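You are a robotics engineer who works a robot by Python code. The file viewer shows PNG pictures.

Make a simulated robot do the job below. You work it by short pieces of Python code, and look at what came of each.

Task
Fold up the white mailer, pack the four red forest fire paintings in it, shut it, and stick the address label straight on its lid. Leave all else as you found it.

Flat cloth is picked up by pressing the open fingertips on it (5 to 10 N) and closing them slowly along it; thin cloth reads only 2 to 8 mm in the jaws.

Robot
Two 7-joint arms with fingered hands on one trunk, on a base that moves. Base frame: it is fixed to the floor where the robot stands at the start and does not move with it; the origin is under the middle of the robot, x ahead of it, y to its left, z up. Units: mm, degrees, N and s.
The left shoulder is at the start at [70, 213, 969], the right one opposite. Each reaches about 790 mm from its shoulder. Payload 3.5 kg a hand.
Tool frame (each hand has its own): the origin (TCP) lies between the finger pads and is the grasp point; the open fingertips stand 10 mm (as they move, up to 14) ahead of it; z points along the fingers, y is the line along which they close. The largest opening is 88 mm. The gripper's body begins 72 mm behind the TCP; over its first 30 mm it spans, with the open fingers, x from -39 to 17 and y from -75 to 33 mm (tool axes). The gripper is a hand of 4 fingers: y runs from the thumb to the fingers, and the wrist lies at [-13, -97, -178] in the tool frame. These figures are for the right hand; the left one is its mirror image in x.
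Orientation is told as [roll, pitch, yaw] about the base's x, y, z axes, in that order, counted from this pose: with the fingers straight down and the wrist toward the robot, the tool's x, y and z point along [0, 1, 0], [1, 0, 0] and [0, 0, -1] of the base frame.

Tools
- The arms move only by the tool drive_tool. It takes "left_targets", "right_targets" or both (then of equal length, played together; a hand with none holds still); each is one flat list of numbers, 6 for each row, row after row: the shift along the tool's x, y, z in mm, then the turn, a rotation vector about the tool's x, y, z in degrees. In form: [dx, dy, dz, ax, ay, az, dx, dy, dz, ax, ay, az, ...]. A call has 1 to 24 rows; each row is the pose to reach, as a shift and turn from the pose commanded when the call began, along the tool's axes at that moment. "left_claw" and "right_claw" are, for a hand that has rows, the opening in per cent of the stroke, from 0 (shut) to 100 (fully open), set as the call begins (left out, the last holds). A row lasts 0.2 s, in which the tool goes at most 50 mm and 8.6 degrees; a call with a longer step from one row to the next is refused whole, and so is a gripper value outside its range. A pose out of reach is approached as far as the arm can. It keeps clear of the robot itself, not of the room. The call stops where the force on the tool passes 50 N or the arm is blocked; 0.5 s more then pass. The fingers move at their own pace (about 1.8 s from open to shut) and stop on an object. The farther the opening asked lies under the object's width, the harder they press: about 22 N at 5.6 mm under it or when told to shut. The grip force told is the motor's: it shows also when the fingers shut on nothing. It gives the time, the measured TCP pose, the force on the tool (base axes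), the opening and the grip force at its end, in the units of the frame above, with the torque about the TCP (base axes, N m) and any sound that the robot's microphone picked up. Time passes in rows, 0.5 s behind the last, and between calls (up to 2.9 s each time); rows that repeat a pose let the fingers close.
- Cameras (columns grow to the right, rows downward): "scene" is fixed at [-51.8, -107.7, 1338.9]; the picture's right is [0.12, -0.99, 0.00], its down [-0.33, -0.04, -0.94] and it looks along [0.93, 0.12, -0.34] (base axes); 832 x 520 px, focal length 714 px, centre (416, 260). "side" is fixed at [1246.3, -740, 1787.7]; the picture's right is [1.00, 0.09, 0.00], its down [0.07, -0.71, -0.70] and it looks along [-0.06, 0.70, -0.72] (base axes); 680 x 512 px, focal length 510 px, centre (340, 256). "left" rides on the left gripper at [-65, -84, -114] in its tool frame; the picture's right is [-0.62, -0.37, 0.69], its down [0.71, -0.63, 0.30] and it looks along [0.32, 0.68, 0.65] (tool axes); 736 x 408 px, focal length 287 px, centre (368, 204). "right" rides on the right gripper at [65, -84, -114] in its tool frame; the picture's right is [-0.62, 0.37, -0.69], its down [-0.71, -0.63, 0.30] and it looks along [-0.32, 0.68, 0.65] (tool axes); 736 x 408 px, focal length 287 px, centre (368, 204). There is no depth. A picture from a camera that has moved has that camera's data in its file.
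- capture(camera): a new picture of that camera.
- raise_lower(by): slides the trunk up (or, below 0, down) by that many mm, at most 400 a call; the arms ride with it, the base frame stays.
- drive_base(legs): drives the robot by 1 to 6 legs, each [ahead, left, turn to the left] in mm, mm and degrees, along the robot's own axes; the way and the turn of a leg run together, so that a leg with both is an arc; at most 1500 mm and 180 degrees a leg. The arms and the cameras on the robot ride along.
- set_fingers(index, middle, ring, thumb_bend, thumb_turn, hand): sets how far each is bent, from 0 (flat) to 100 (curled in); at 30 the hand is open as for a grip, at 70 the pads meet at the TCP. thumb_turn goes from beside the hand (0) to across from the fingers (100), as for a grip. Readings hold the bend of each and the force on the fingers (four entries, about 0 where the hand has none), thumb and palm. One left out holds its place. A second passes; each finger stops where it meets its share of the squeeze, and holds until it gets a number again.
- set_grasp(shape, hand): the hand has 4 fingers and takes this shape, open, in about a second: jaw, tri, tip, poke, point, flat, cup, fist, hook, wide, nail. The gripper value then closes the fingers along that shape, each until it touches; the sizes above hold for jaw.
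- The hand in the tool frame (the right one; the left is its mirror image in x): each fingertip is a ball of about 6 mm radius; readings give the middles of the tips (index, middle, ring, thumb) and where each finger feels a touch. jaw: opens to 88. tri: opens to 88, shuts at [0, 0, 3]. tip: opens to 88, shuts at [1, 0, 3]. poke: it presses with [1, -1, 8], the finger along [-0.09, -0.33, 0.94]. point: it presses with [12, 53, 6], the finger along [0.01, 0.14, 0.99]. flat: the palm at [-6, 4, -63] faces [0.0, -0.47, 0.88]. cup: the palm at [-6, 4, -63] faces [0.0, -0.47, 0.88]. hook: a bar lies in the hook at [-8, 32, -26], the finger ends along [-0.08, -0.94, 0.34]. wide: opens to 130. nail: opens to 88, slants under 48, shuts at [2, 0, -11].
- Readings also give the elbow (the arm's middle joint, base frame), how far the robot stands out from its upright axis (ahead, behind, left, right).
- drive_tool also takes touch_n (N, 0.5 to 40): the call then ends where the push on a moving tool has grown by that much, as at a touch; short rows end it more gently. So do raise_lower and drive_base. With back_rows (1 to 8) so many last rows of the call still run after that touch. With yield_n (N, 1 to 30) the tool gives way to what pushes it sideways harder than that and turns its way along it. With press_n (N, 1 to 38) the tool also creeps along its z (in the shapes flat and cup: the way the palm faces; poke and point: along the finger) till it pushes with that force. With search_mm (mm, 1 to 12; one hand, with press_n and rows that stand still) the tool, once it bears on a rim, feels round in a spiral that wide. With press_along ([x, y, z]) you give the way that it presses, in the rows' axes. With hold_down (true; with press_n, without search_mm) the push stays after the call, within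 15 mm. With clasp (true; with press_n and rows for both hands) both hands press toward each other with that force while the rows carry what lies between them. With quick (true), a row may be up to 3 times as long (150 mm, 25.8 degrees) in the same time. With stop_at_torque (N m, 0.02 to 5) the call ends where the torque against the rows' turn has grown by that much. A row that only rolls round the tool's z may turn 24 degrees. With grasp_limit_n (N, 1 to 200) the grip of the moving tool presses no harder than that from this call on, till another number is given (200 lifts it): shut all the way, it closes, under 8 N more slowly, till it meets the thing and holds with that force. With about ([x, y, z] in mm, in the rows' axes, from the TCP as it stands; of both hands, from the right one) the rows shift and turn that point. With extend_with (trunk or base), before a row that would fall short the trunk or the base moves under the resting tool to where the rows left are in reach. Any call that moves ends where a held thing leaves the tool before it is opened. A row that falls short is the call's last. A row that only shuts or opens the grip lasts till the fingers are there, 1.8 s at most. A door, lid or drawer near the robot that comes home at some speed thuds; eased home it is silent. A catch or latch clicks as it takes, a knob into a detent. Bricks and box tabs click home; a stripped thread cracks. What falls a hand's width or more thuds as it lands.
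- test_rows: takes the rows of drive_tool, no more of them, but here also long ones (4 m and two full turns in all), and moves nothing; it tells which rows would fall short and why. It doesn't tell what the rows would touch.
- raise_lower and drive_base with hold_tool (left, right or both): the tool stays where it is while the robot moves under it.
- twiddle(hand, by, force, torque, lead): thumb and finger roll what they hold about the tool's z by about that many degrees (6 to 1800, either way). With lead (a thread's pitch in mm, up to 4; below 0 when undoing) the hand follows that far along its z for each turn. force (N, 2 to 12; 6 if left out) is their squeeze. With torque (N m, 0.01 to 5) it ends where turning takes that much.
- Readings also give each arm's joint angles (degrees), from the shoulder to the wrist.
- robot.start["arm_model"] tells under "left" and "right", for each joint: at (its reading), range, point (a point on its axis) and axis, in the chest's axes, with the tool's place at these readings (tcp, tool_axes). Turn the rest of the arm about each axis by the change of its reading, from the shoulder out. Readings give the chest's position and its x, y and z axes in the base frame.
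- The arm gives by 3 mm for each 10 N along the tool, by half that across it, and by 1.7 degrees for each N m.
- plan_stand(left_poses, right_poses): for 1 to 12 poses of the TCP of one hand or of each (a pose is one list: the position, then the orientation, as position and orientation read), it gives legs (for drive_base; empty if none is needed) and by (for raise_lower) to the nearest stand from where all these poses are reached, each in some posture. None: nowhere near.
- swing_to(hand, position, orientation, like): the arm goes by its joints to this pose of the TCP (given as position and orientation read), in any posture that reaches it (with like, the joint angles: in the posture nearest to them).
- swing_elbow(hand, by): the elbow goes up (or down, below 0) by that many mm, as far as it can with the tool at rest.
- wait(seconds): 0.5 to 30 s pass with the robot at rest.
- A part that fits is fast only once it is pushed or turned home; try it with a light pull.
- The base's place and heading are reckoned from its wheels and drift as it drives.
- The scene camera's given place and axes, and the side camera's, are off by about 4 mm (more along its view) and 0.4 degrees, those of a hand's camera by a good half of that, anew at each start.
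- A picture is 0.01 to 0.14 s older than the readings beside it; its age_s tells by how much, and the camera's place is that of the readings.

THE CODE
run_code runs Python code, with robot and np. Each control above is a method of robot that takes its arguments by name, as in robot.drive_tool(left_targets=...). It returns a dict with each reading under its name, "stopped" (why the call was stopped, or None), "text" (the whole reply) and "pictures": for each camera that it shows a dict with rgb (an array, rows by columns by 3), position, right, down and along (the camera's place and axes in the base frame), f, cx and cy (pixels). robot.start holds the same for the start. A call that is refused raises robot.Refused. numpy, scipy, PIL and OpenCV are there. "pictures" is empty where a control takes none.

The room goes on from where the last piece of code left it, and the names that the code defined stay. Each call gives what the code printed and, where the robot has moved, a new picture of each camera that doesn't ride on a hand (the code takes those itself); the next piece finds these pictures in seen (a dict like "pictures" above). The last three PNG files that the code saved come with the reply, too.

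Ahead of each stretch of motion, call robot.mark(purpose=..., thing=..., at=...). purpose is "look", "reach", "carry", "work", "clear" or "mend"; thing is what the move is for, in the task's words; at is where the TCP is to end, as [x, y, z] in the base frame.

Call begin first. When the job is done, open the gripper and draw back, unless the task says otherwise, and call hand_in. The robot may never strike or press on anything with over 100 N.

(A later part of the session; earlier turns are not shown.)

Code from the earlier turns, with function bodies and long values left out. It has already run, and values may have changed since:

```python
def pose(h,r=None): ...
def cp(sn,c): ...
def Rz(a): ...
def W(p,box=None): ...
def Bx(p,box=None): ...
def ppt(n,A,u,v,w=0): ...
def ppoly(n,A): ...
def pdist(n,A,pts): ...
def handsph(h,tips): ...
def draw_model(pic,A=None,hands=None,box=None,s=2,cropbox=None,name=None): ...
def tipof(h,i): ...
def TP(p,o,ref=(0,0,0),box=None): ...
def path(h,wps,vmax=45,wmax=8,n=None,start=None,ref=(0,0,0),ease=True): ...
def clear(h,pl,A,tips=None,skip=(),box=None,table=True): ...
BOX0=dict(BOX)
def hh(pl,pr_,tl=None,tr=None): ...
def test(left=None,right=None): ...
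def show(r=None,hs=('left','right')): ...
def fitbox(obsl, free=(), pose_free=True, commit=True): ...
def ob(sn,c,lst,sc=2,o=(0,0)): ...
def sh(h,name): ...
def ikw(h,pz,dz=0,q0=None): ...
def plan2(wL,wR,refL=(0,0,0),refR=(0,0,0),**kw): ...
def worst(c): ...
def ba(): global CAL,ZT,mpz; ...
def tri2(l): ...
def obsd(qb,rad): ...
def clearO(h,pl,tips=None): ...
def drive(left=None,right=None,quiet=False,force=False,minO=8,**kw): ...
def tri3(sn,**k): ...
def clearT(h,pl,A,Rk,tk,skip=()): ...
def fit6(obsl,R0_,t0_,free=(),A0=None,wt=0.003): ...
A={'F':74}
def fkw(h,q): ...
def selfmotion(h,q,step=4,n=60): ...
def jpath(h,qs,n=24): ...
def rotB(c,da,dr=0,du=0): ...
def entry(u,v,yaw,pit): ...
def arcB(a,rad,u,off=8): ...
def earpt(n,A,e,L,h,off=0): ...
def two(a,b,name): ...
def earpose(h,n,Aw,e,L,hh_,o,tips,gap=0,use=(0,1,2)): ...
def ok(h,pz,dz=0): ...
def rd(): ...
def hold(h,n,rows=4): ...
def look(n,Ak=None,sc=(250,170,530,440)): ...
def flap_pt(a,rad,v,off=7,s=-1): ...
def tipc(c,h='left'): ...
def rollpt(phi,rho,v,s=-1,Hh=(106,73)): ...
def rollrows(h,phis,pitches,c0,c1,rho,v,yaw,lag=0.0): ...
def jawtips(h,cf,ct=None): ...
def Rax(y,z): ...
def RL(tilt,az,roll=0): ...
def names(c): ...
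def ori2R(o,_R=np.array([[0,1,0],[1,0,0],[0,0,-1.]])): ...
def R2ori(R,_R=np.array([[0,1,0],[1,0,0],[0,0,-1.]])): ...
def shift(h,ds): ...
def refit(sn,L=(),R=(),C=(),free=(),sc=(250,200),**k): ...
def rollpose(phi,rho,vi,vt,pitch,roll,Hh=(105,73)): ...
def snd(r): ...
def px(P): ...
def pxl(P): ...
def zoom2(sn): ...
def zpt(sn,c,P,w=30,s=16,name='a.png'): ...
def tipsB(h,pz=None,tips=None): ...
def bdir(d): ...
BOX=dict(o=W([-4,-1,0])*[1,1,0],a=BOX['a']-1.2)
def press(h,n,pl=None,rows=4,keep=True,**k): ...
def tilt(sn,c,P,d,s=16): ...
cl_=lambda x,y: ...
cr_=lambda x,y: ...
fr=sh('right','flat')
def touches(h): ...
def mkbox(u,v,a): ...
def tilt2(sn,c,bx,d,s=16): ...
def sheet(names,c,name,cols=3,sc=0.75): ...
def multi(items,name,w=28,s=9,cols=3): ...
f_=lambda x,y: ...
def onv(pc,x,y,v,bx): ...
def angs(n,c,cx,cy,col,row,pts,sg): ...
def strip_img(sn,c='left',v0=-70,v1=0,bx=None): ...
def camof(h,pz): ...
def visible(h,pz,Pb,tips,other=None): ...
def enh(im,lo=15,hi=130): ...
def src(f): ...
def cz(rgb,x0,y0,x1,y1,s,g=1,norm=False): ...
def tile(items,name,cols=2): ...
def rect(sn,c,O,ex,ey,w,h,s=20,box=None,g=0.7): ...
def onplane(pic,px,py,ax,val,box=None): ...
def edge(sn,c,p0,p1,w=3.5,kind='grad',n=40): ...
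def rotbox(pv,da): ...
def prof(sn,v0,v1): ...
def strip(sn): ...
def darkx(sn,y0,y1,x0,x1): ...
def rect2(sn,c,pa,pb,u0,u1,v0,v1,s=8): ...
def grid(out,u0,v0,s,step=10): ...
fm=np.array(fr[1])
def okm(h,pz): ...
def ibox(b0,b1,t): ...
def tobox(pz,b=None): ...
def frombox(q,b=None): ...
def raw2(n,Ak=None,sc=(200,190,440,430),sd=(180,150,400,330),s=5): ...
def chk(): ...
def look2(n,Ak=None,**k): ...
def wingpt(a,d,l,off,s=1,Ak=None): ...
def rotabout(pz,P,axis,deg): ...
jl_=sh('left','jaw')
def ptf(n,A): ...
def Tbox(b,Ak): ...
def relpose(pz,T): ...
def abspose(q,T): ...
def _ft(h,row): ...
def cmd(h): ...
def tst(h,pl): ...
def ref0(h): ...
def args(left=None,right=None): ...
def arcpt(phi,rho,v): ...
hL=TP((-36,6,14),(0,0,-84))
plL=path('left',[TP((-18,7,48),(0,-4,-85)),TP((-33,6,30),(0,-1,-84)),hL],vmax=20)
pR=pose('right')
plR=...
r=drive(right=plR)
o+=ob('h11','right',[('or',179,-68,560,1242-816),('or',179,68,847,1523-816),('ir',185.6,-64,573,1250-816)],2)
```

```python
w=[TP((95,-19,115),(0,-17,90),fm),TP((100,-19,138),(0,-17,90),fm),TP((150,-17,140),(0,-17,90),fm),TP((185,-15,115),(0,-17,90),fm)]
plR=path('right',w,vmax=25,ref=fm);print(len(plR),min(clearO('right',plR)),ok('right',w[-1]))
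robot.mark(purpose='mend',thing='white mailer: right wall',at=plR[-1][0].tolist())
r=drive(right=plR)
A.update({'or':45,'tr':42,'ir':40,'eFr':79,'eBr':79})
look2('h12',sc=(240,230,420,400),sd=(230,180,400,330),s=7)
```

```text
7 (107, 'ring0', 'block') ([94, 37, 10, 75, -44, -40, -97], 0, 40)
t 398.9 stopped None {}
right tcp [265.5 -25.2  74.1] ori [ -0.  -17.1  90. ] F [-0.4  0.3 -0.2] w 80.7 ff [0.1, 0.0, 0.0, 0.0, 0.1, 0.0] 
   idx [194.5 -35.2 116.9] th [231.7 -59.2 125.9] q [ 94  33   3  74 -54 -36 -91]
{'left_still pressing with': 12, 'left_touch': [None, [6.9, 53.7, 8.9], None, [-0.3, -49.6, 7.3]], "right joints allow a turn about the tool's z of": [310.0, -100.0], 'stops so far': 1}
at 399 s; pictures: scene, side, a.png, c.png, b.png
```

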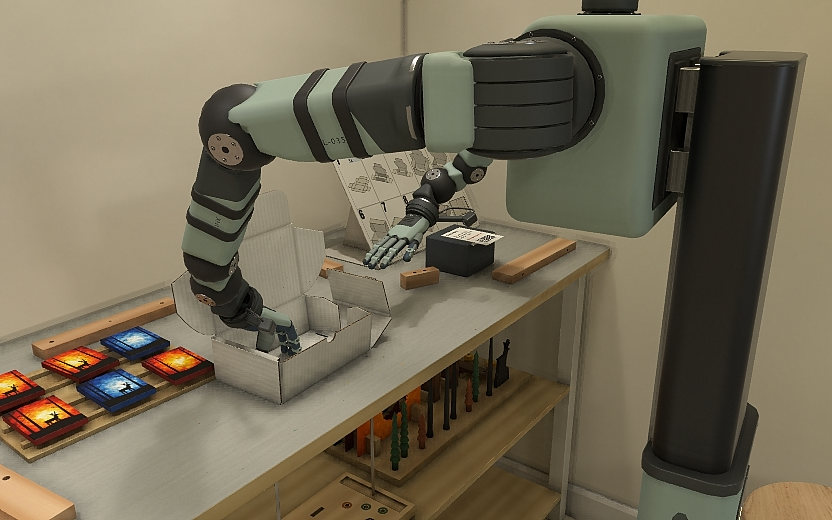

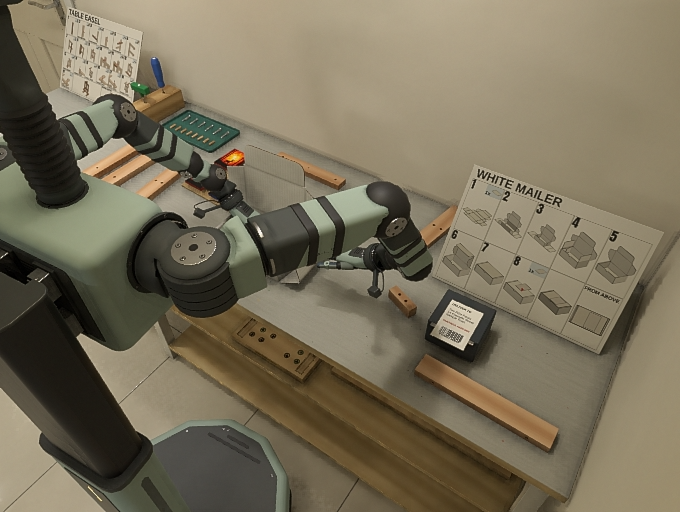

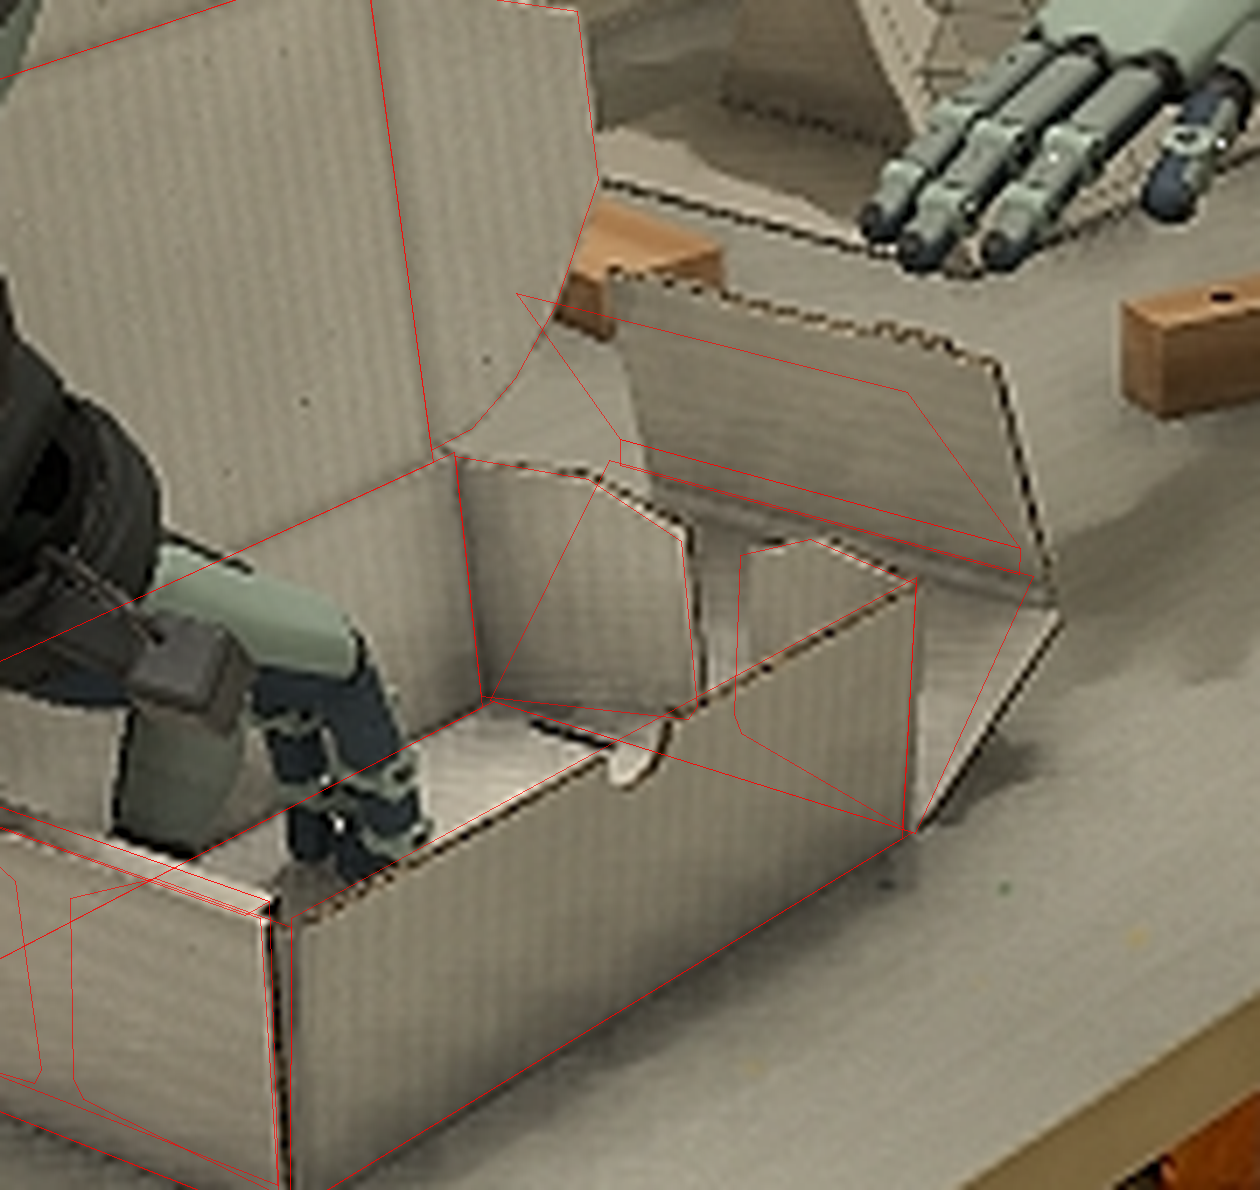

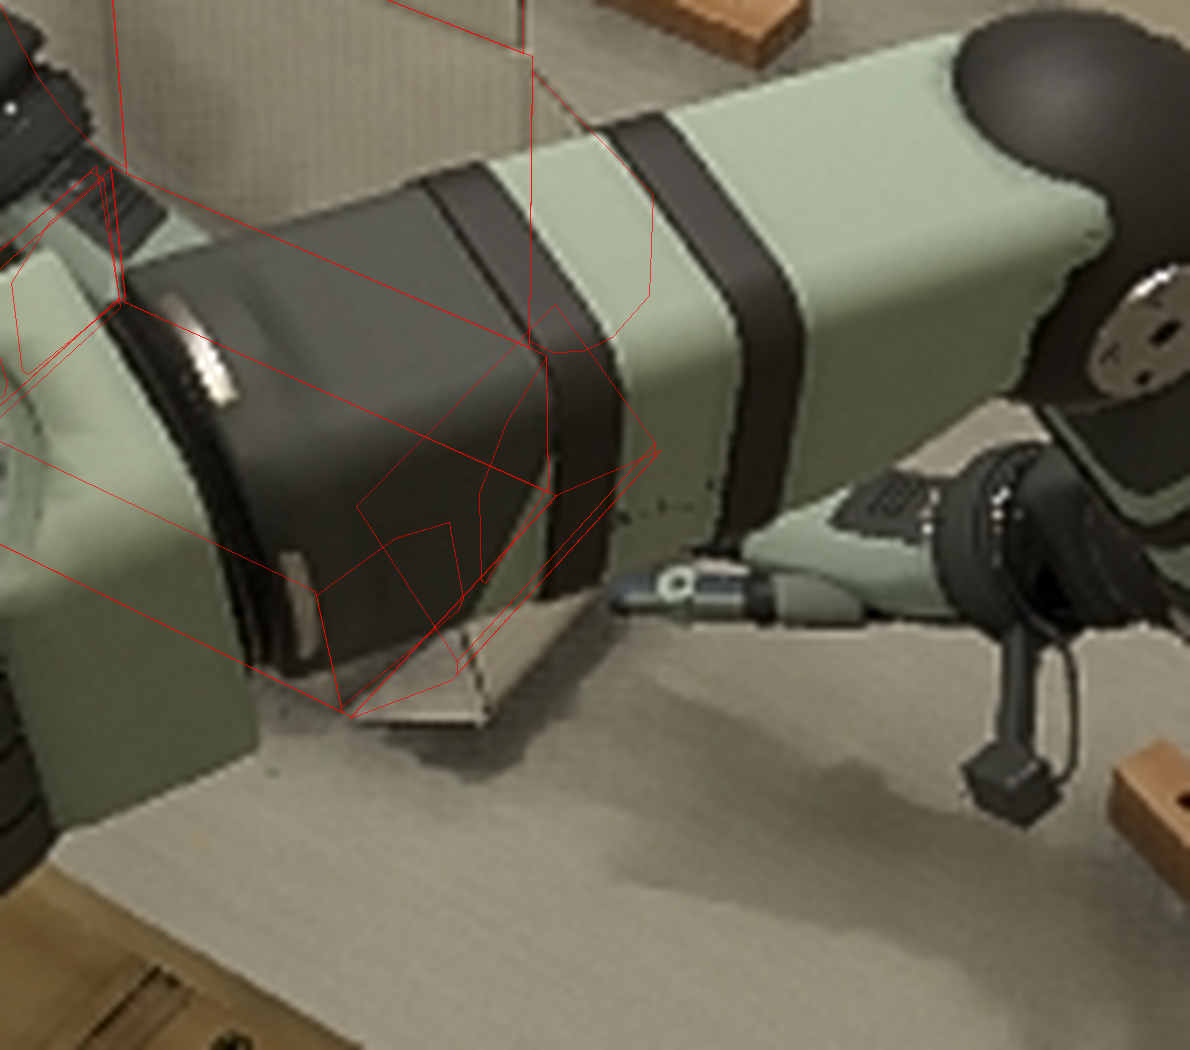

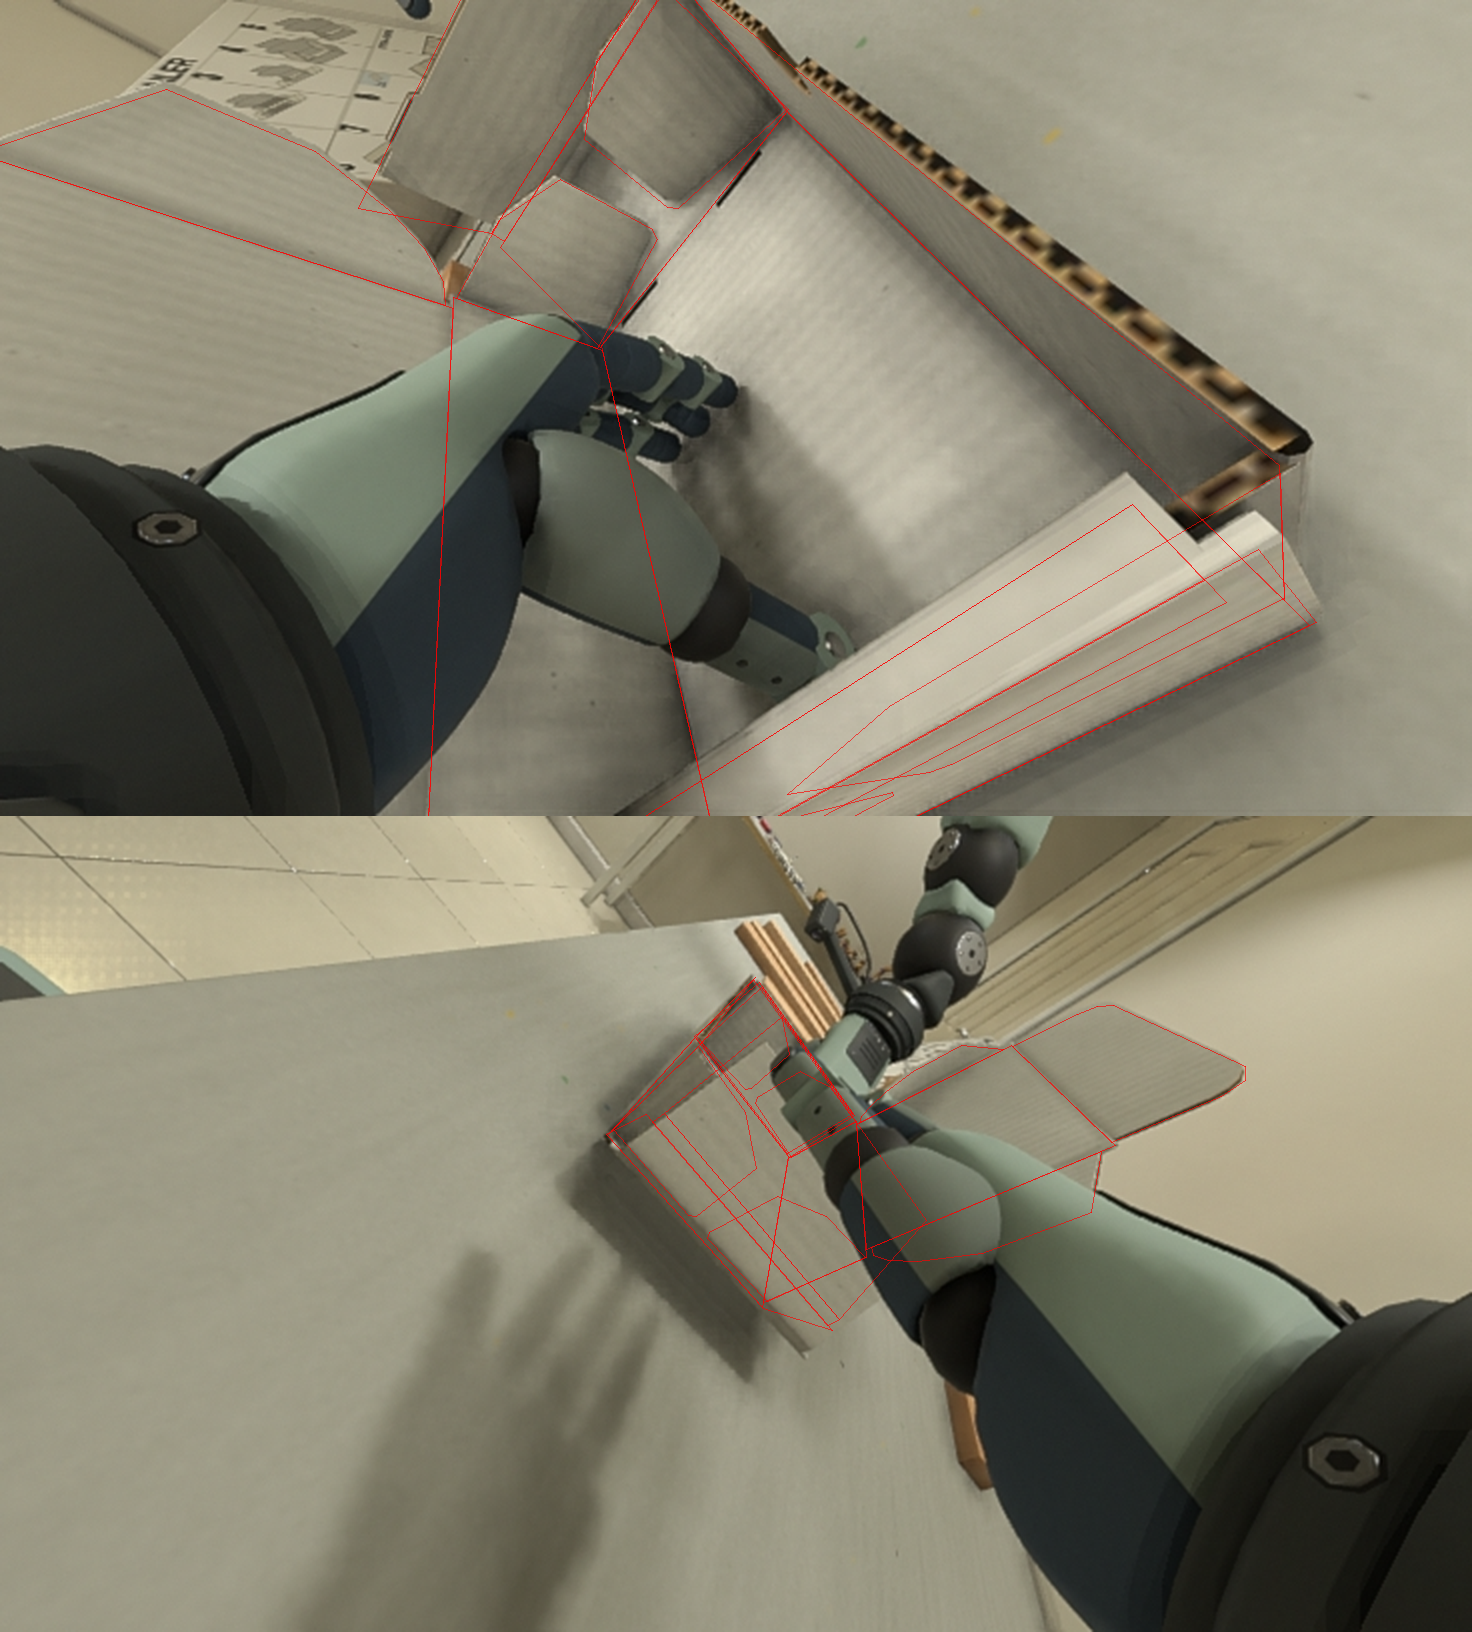

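```python
o=ob('h12','scene',[('or',179,-68,1060,618),('ir',252.3,-61,997,364),('ir',252.3,61,610,272)],7,(240,230))
o+=ob('h12','side',[('or',179,-68,485,720)],7,(230,180))
o+=ob('h12','left',[('ir',252.3,61,382,174),('eBr',168,118,556,177),('eFr',168,-118,584,131)],2)
o+=ob('h12','right',[('or',179,68,807,1355-816),('ir',185.6,-64,625,1144-816),('ir',252.3,-61,768,1041-816)],2)
fitbox(o,free=('or','tr','ir','eFr','eBr'),pose_free=False)
def irpt(a,ph,rho,v,off=7.):
    return ppt('ir',{'or':a,'tr':ph/2,'ir':ph/2},185.6+rho,v,-off)
for a,ph in [(30,72),(42,85),(55,90),(70,95),(90,100)]: print(a,ph,irpt(a,ph,34,-15))
w=[TP(irpt(30,72,34,-15,14),(0,-17,90),fm),TP(irpt(30,72,34,-15,7),(0,-17,90),fm),TP(irpt(42,80,34,-15),(0,-17,90),fm)]
pa=path('right',w[:1],vmax=22,ref=fm,ease=False);pb=path('right',w[1:],vmax=8,ref=fm,start=w[0],ease=False)
print(len(pa),len(pb),min(clearO('right',pa+pb)),clear('right',pa,A,fr))
robot.mark(purpose='work',thing='white mailer: right side flap',at=w[-1][0].tolist())
r=drive(right=pa+pb);print(tipsB('right'))
A.update({'or':42,'tr':40,'ir':40,'eFr':82,'eBr':82})
look2('h13',sc=(240,230,420,400),sd=(230,180,400,330),s=7)
```

```text
box in BOX0 [-172.5   70.2    0. ] -1.16 {'or': np.float64(29.5), 'tr': np.float64(45.9), 'ir': np.float64(28.7), 'eFr': np.float64(73.0), 'eBr': np.float64(71.3)} res [-0.  -0.5 -0.  -0.   0.1 -0.5 -0.8 -0.1 -0.8  0.4  0.4 -0.7  0.4  0.   0.4  1.2  2.3  0.3 -1.4  1.1]
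30 72 [171.9 -15.   76.9]
42 85 [146.6 -15.   85.9]
55 90 [123.9 -15.   90.1]
70 95 [ 98.6 -15.   88.2]
90 100 [ 69.  -15.   76.1]
2 5 (75, 'ring0', 'block') [(17, 'midT', 'ir'), (9, 'midT', 'ir')]
t 400.8 stopped None {}
right tcp [231.  -22.5  47.2] ori [ -0.2 -17.   89.9] F [-0.4  0.3  0. ] w 80.7 ff [0.1, 0.1, 0.0, 0.1, 0.0, 0.1] 
   idx [159.9 -32.5  89.9] th [197.  -56.7  98.8] q [ 89  29   7  71 -52 -32 -91]
{'left_still pressing with': 12, 'left_touch': [None, [7.1, 53.3, 9.4], None, [0.0, -52.0, 6.0]], "right joints allow a turn about the tool's z of": [330.0, -110.0], 'stops so far': 1}
[[159.9 -32.5  89.9]
 [150.9 -13.6  89.7]
 [159.2   4.3  90.2]
 [197.  -56.7  98.8]]
at 401 s; pictures: scene, side, a.png, c.png, b.png
```

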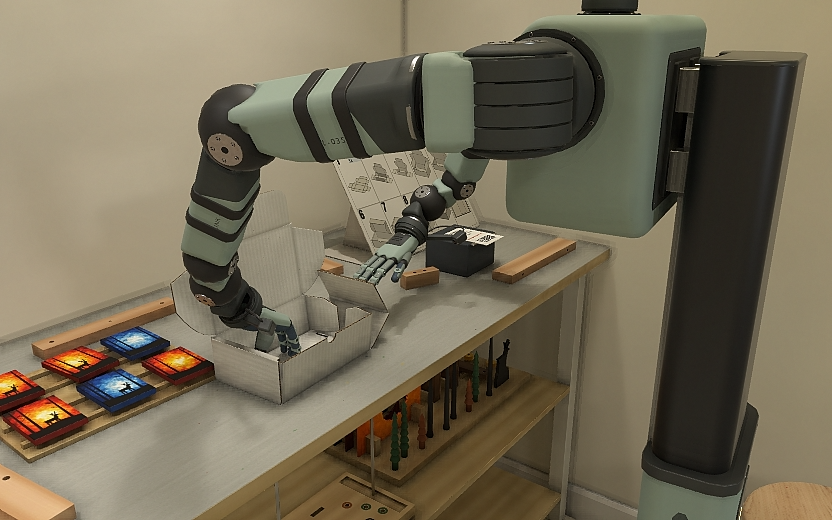

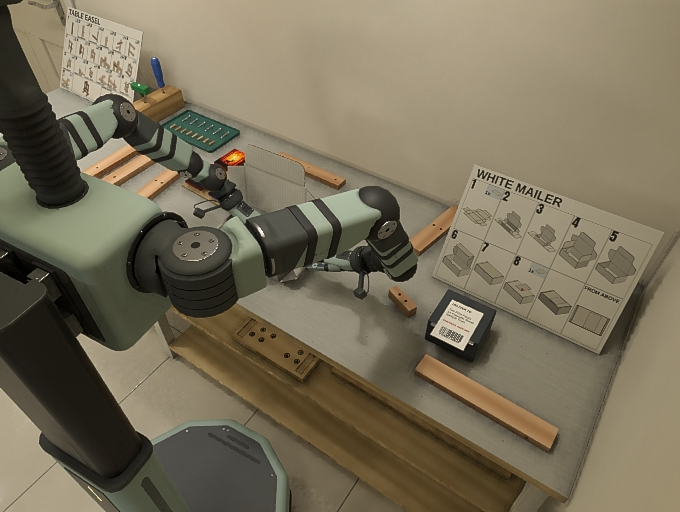

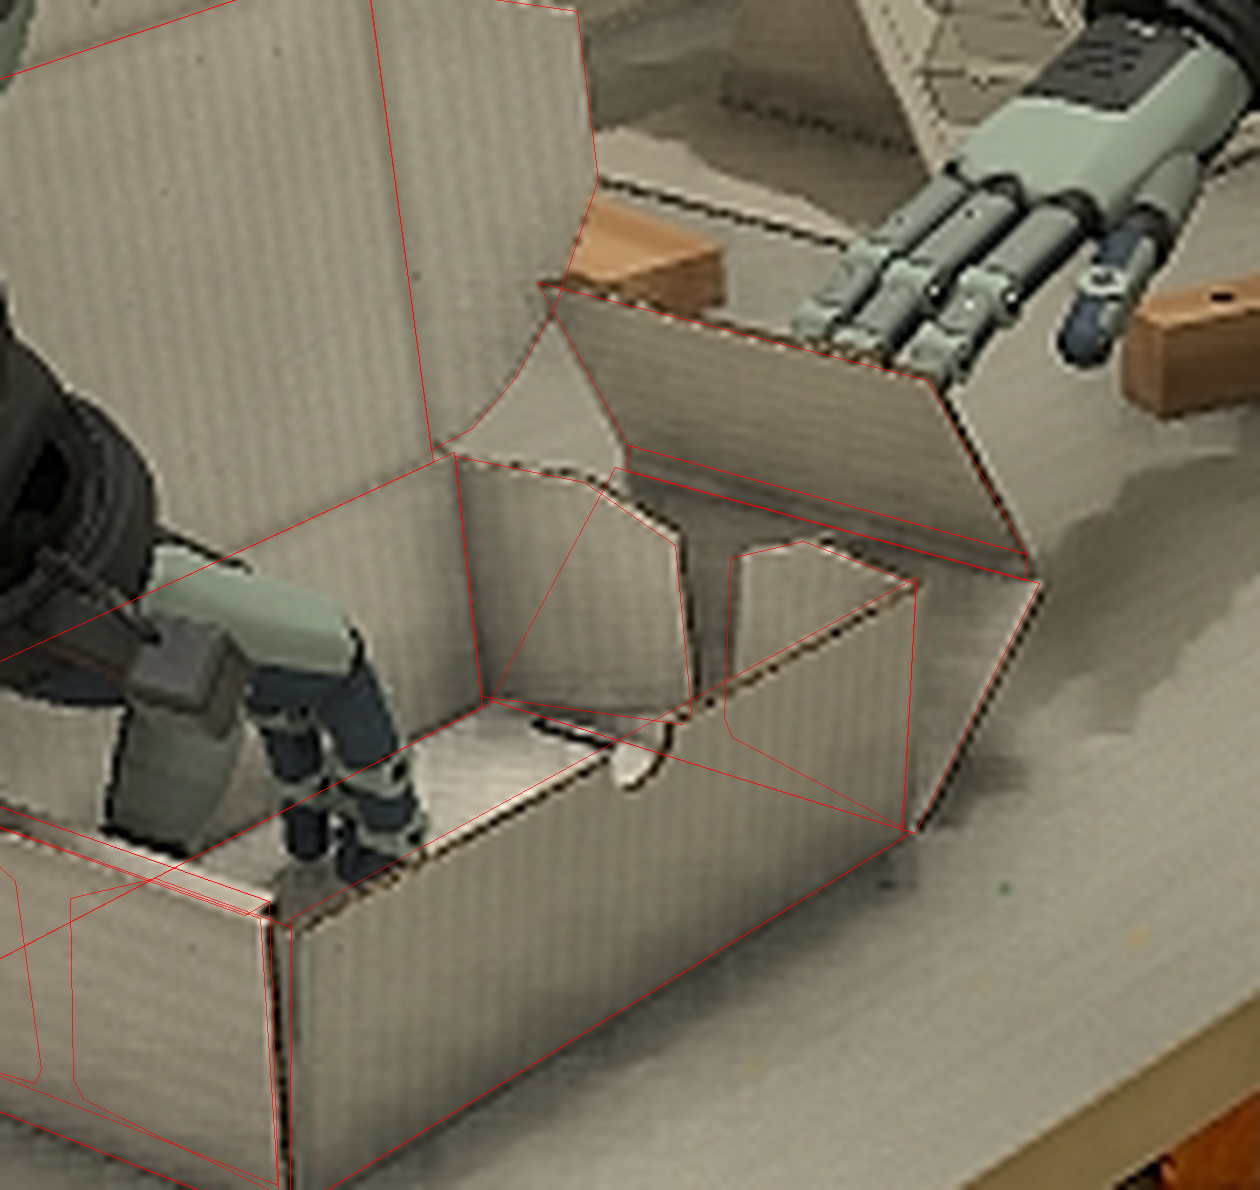

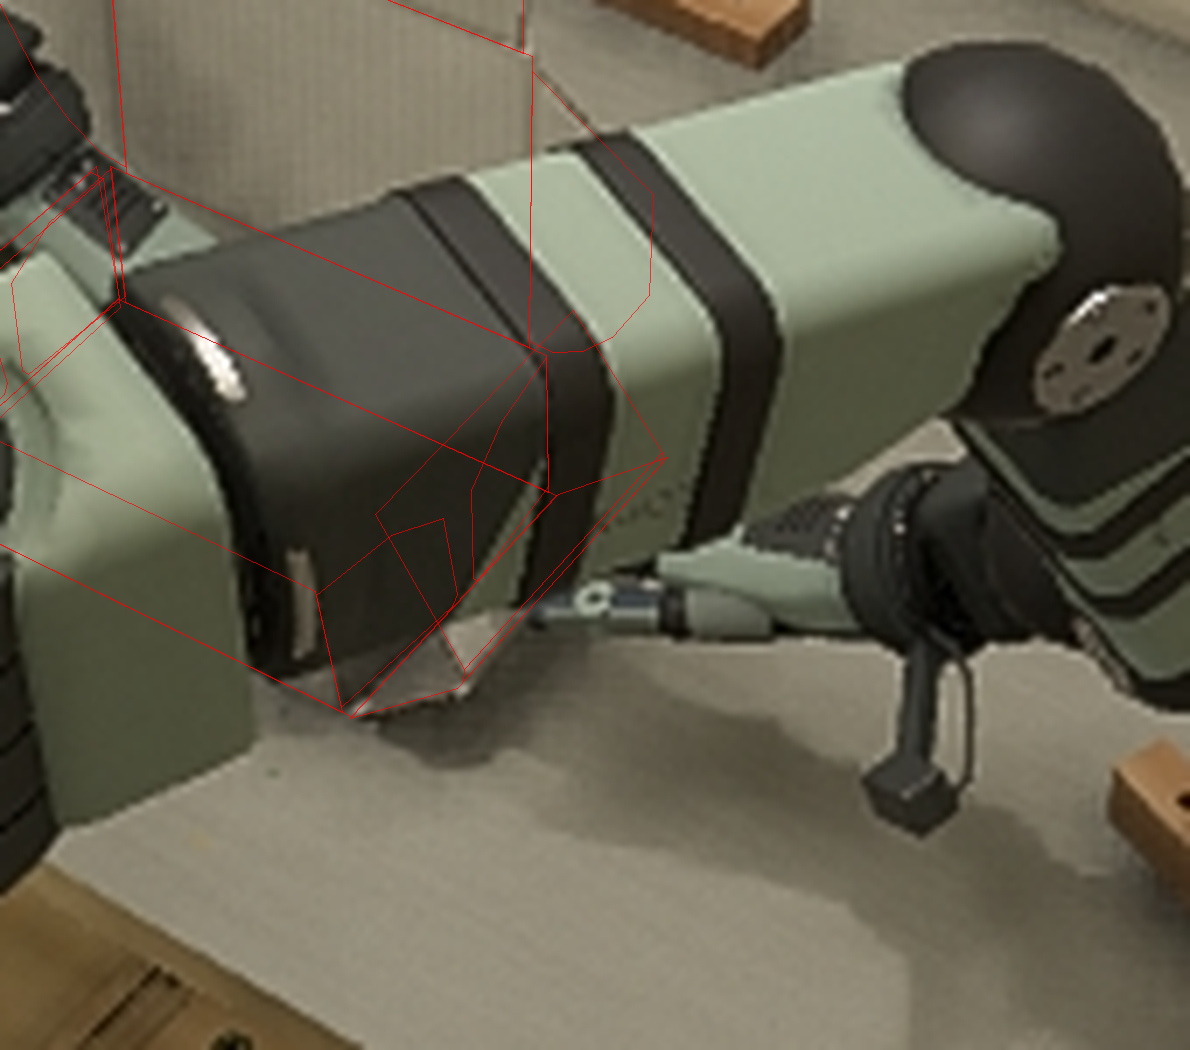

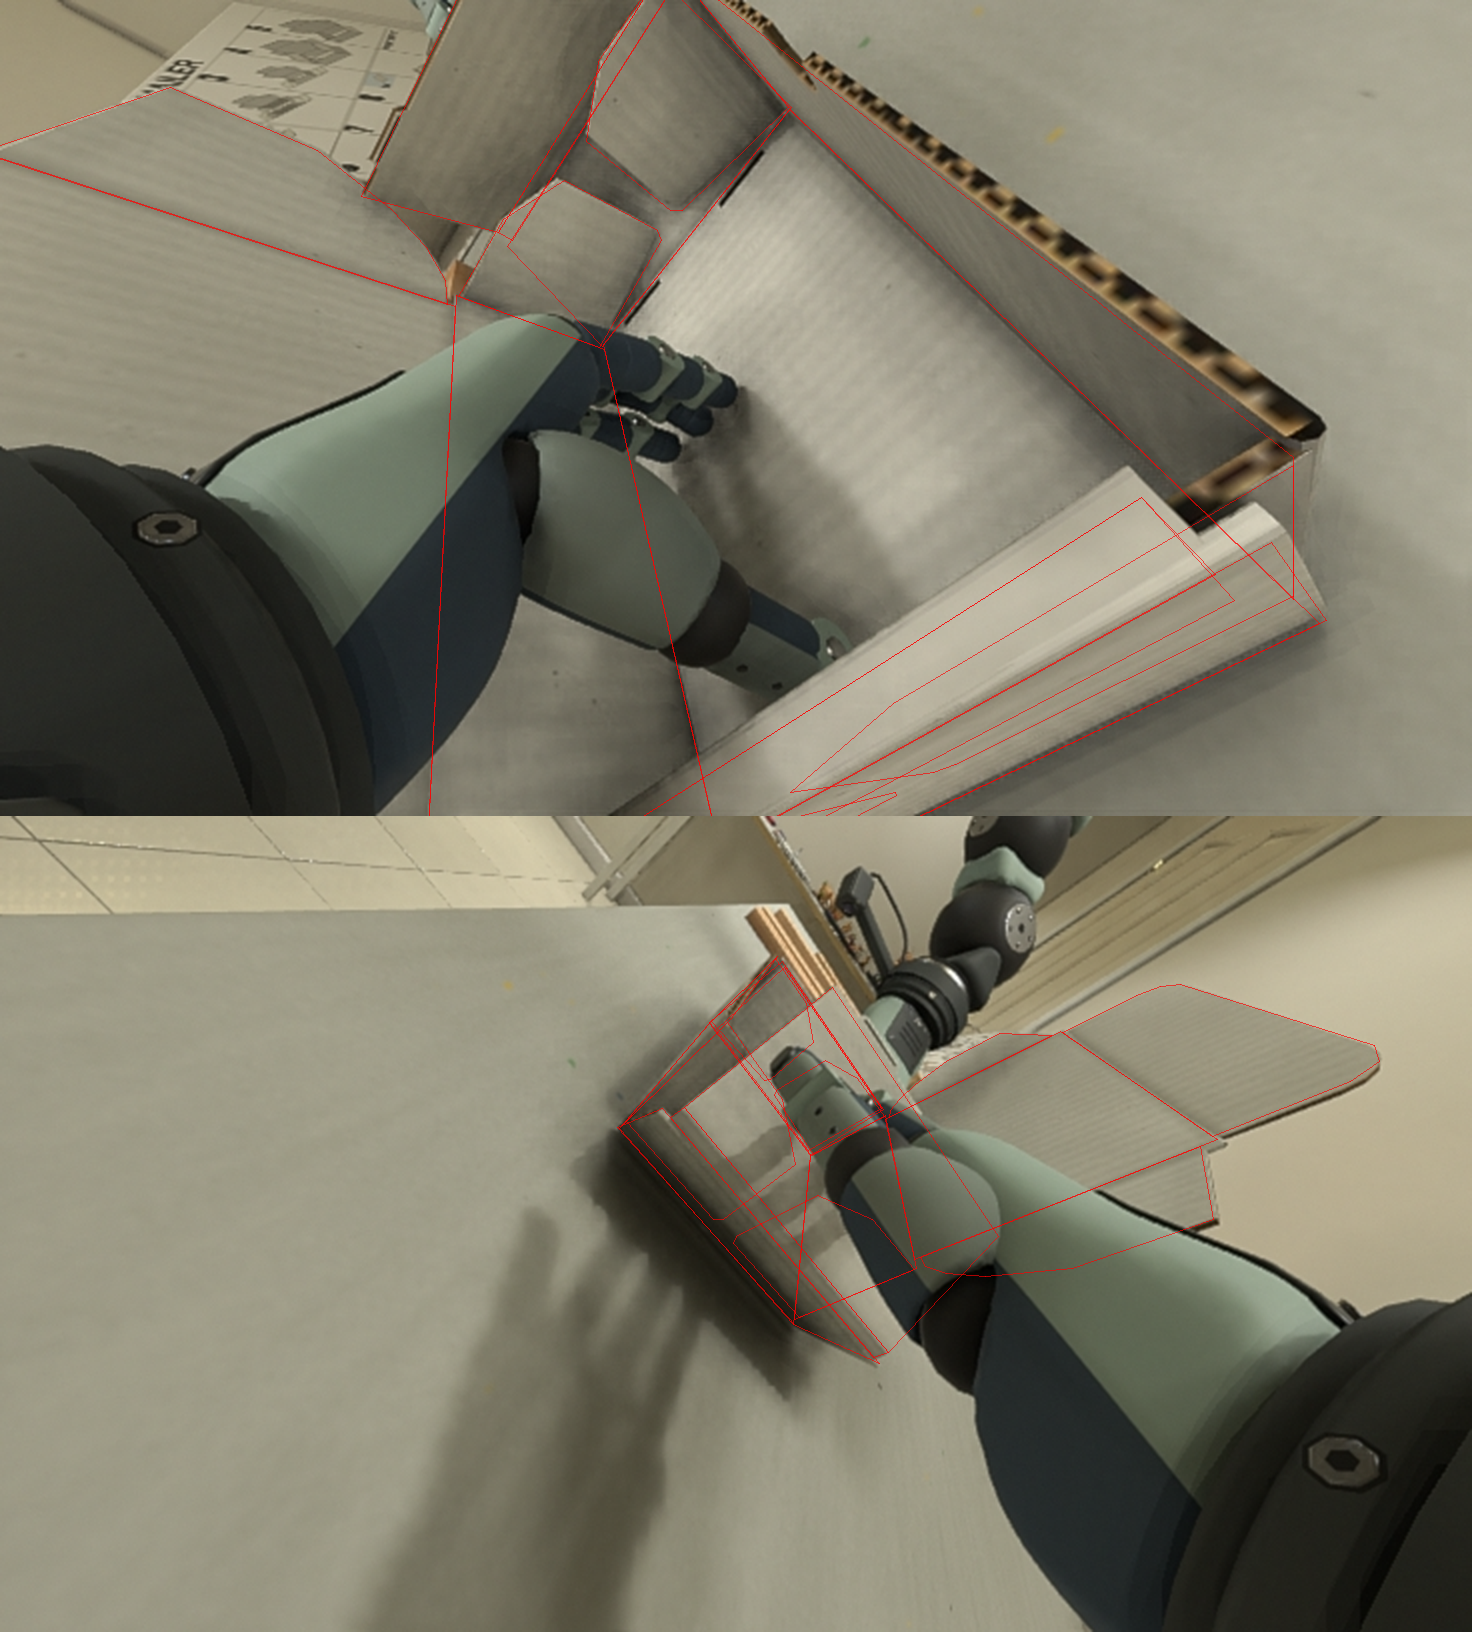

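```python
w=[TP(irpt(a,ph,rho,v),(0,-17,90),fm) for a,ph,rho,v in [(55,88,33,-16),(70,94,32,-18),(83,98,32,-19),(91,103,32,-19)]]
plR=path('right',w,vmax=14,ref=fm);print(len(plR),tipsB('right',plR[-1],fr))
robot.mark(purpose='work',thing='white mailer: right side flap',at=w[-1][0].tolist())
r=drive(right=plR);print(tipsB('right'))
if not r['stopped']:
    robot.mark(purpose='work',thing='white mailer: hold the right wall',at=W((152,-28,27)).tolist())
    r=press('right',10,rows=8);show(r);print(tipsB('right'))
A.update({'or':90,'tr':56,'ir':56,'eFr':90,'eBr':90})
look2('h14',sc=(240,230,420,400),sd=(230,180,400,330),s=7)
```

```text
8 [[ 78.7 -37.5  76.9]
 [ 69.6 -19.   73.9]
 [ 77.    0.2  76. ]
 [116.5 -62.8  84.8]]
t 403.8 stopped None {}
right tcp [149.3 -29.9  33.1] ori [  0.4 -16.9  90.2] F [-0.1  0.3  0.4] w 80.7 ff [0.3, 0.0, 0.3, 0.1, 0.0, 0.0] 
   idx [ 78.2 -40.1  75.8] th [115.4 -63.9  85. ] q [ 87  19  10  74 -47 -23 -90]
{'left_still pressing with': 12, 'left_touch': [None, [7.5, 52.4, 8.6], None, [-2.9, -49.5, 6.6]], "right joints allow a turn about the tool's z of": [330.0, -130.0], 'stops so far': 1}
[[ 78.2 -40.1  75.8]
 [ 69.3 -20.6  75.3]
 [ 77.2  -3.3  75.7]
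 [115.4 -63.9  85. ]]
t 405.9 stopped None {}
left tcp [-34.7   8.4  11.2] ori [  0.6  -1.2 -84.6] F [-2.1 -1.2 12.2] w 76.3 ff [0.0, 10.7, 0.0, 0.0, 0.9, 0.0] 
   idx [15.   8.  10.2] th [-80.7   2.7   9. ] q [ 87  12  24  66 -16 -27 -94]
right tcp [146.5 -28.3  24.8] ori [  0.4 -17.9  90.3] F [-0.  -0.6  8.4] w 0.0 ff [0.3, 0.5, 1.2, 0.0, 7.2, 0.0] 
   idx [ 74.8 -38.9  69.7] th [113.5 -62.2  77.7] q [ 85  19  11  70 -48 -25 -89]
{'left_mean force': [-2.1, 0.29, 11.26], 'left_still pressing with': 12, 'left_touch': [None, [7.3, 51.9, 9.1], None, [-2.2, -50.3, 6.6]], 'right_mean force': [0.14, -0.28, 6.66], 'right_still pressing with': 10, 'right_touch': [None, [-9.1, 86.5, -12.1], [-26.4, 80.0, -16.2], [34.0, 45.8, -35.8]], "right joints allow a turn about the tool's z of": [220.0, -140.0], 'stops so far': 1}
[[ 74.8 -38.9  69.7]
 [ 65.7 -20.9  67.5]
 [ 75.1  -1.8  68.7]
 [113.5 -62.2  77.7]]
at 406 s; pictures: scene, side, a.png, c.png, b.png
```

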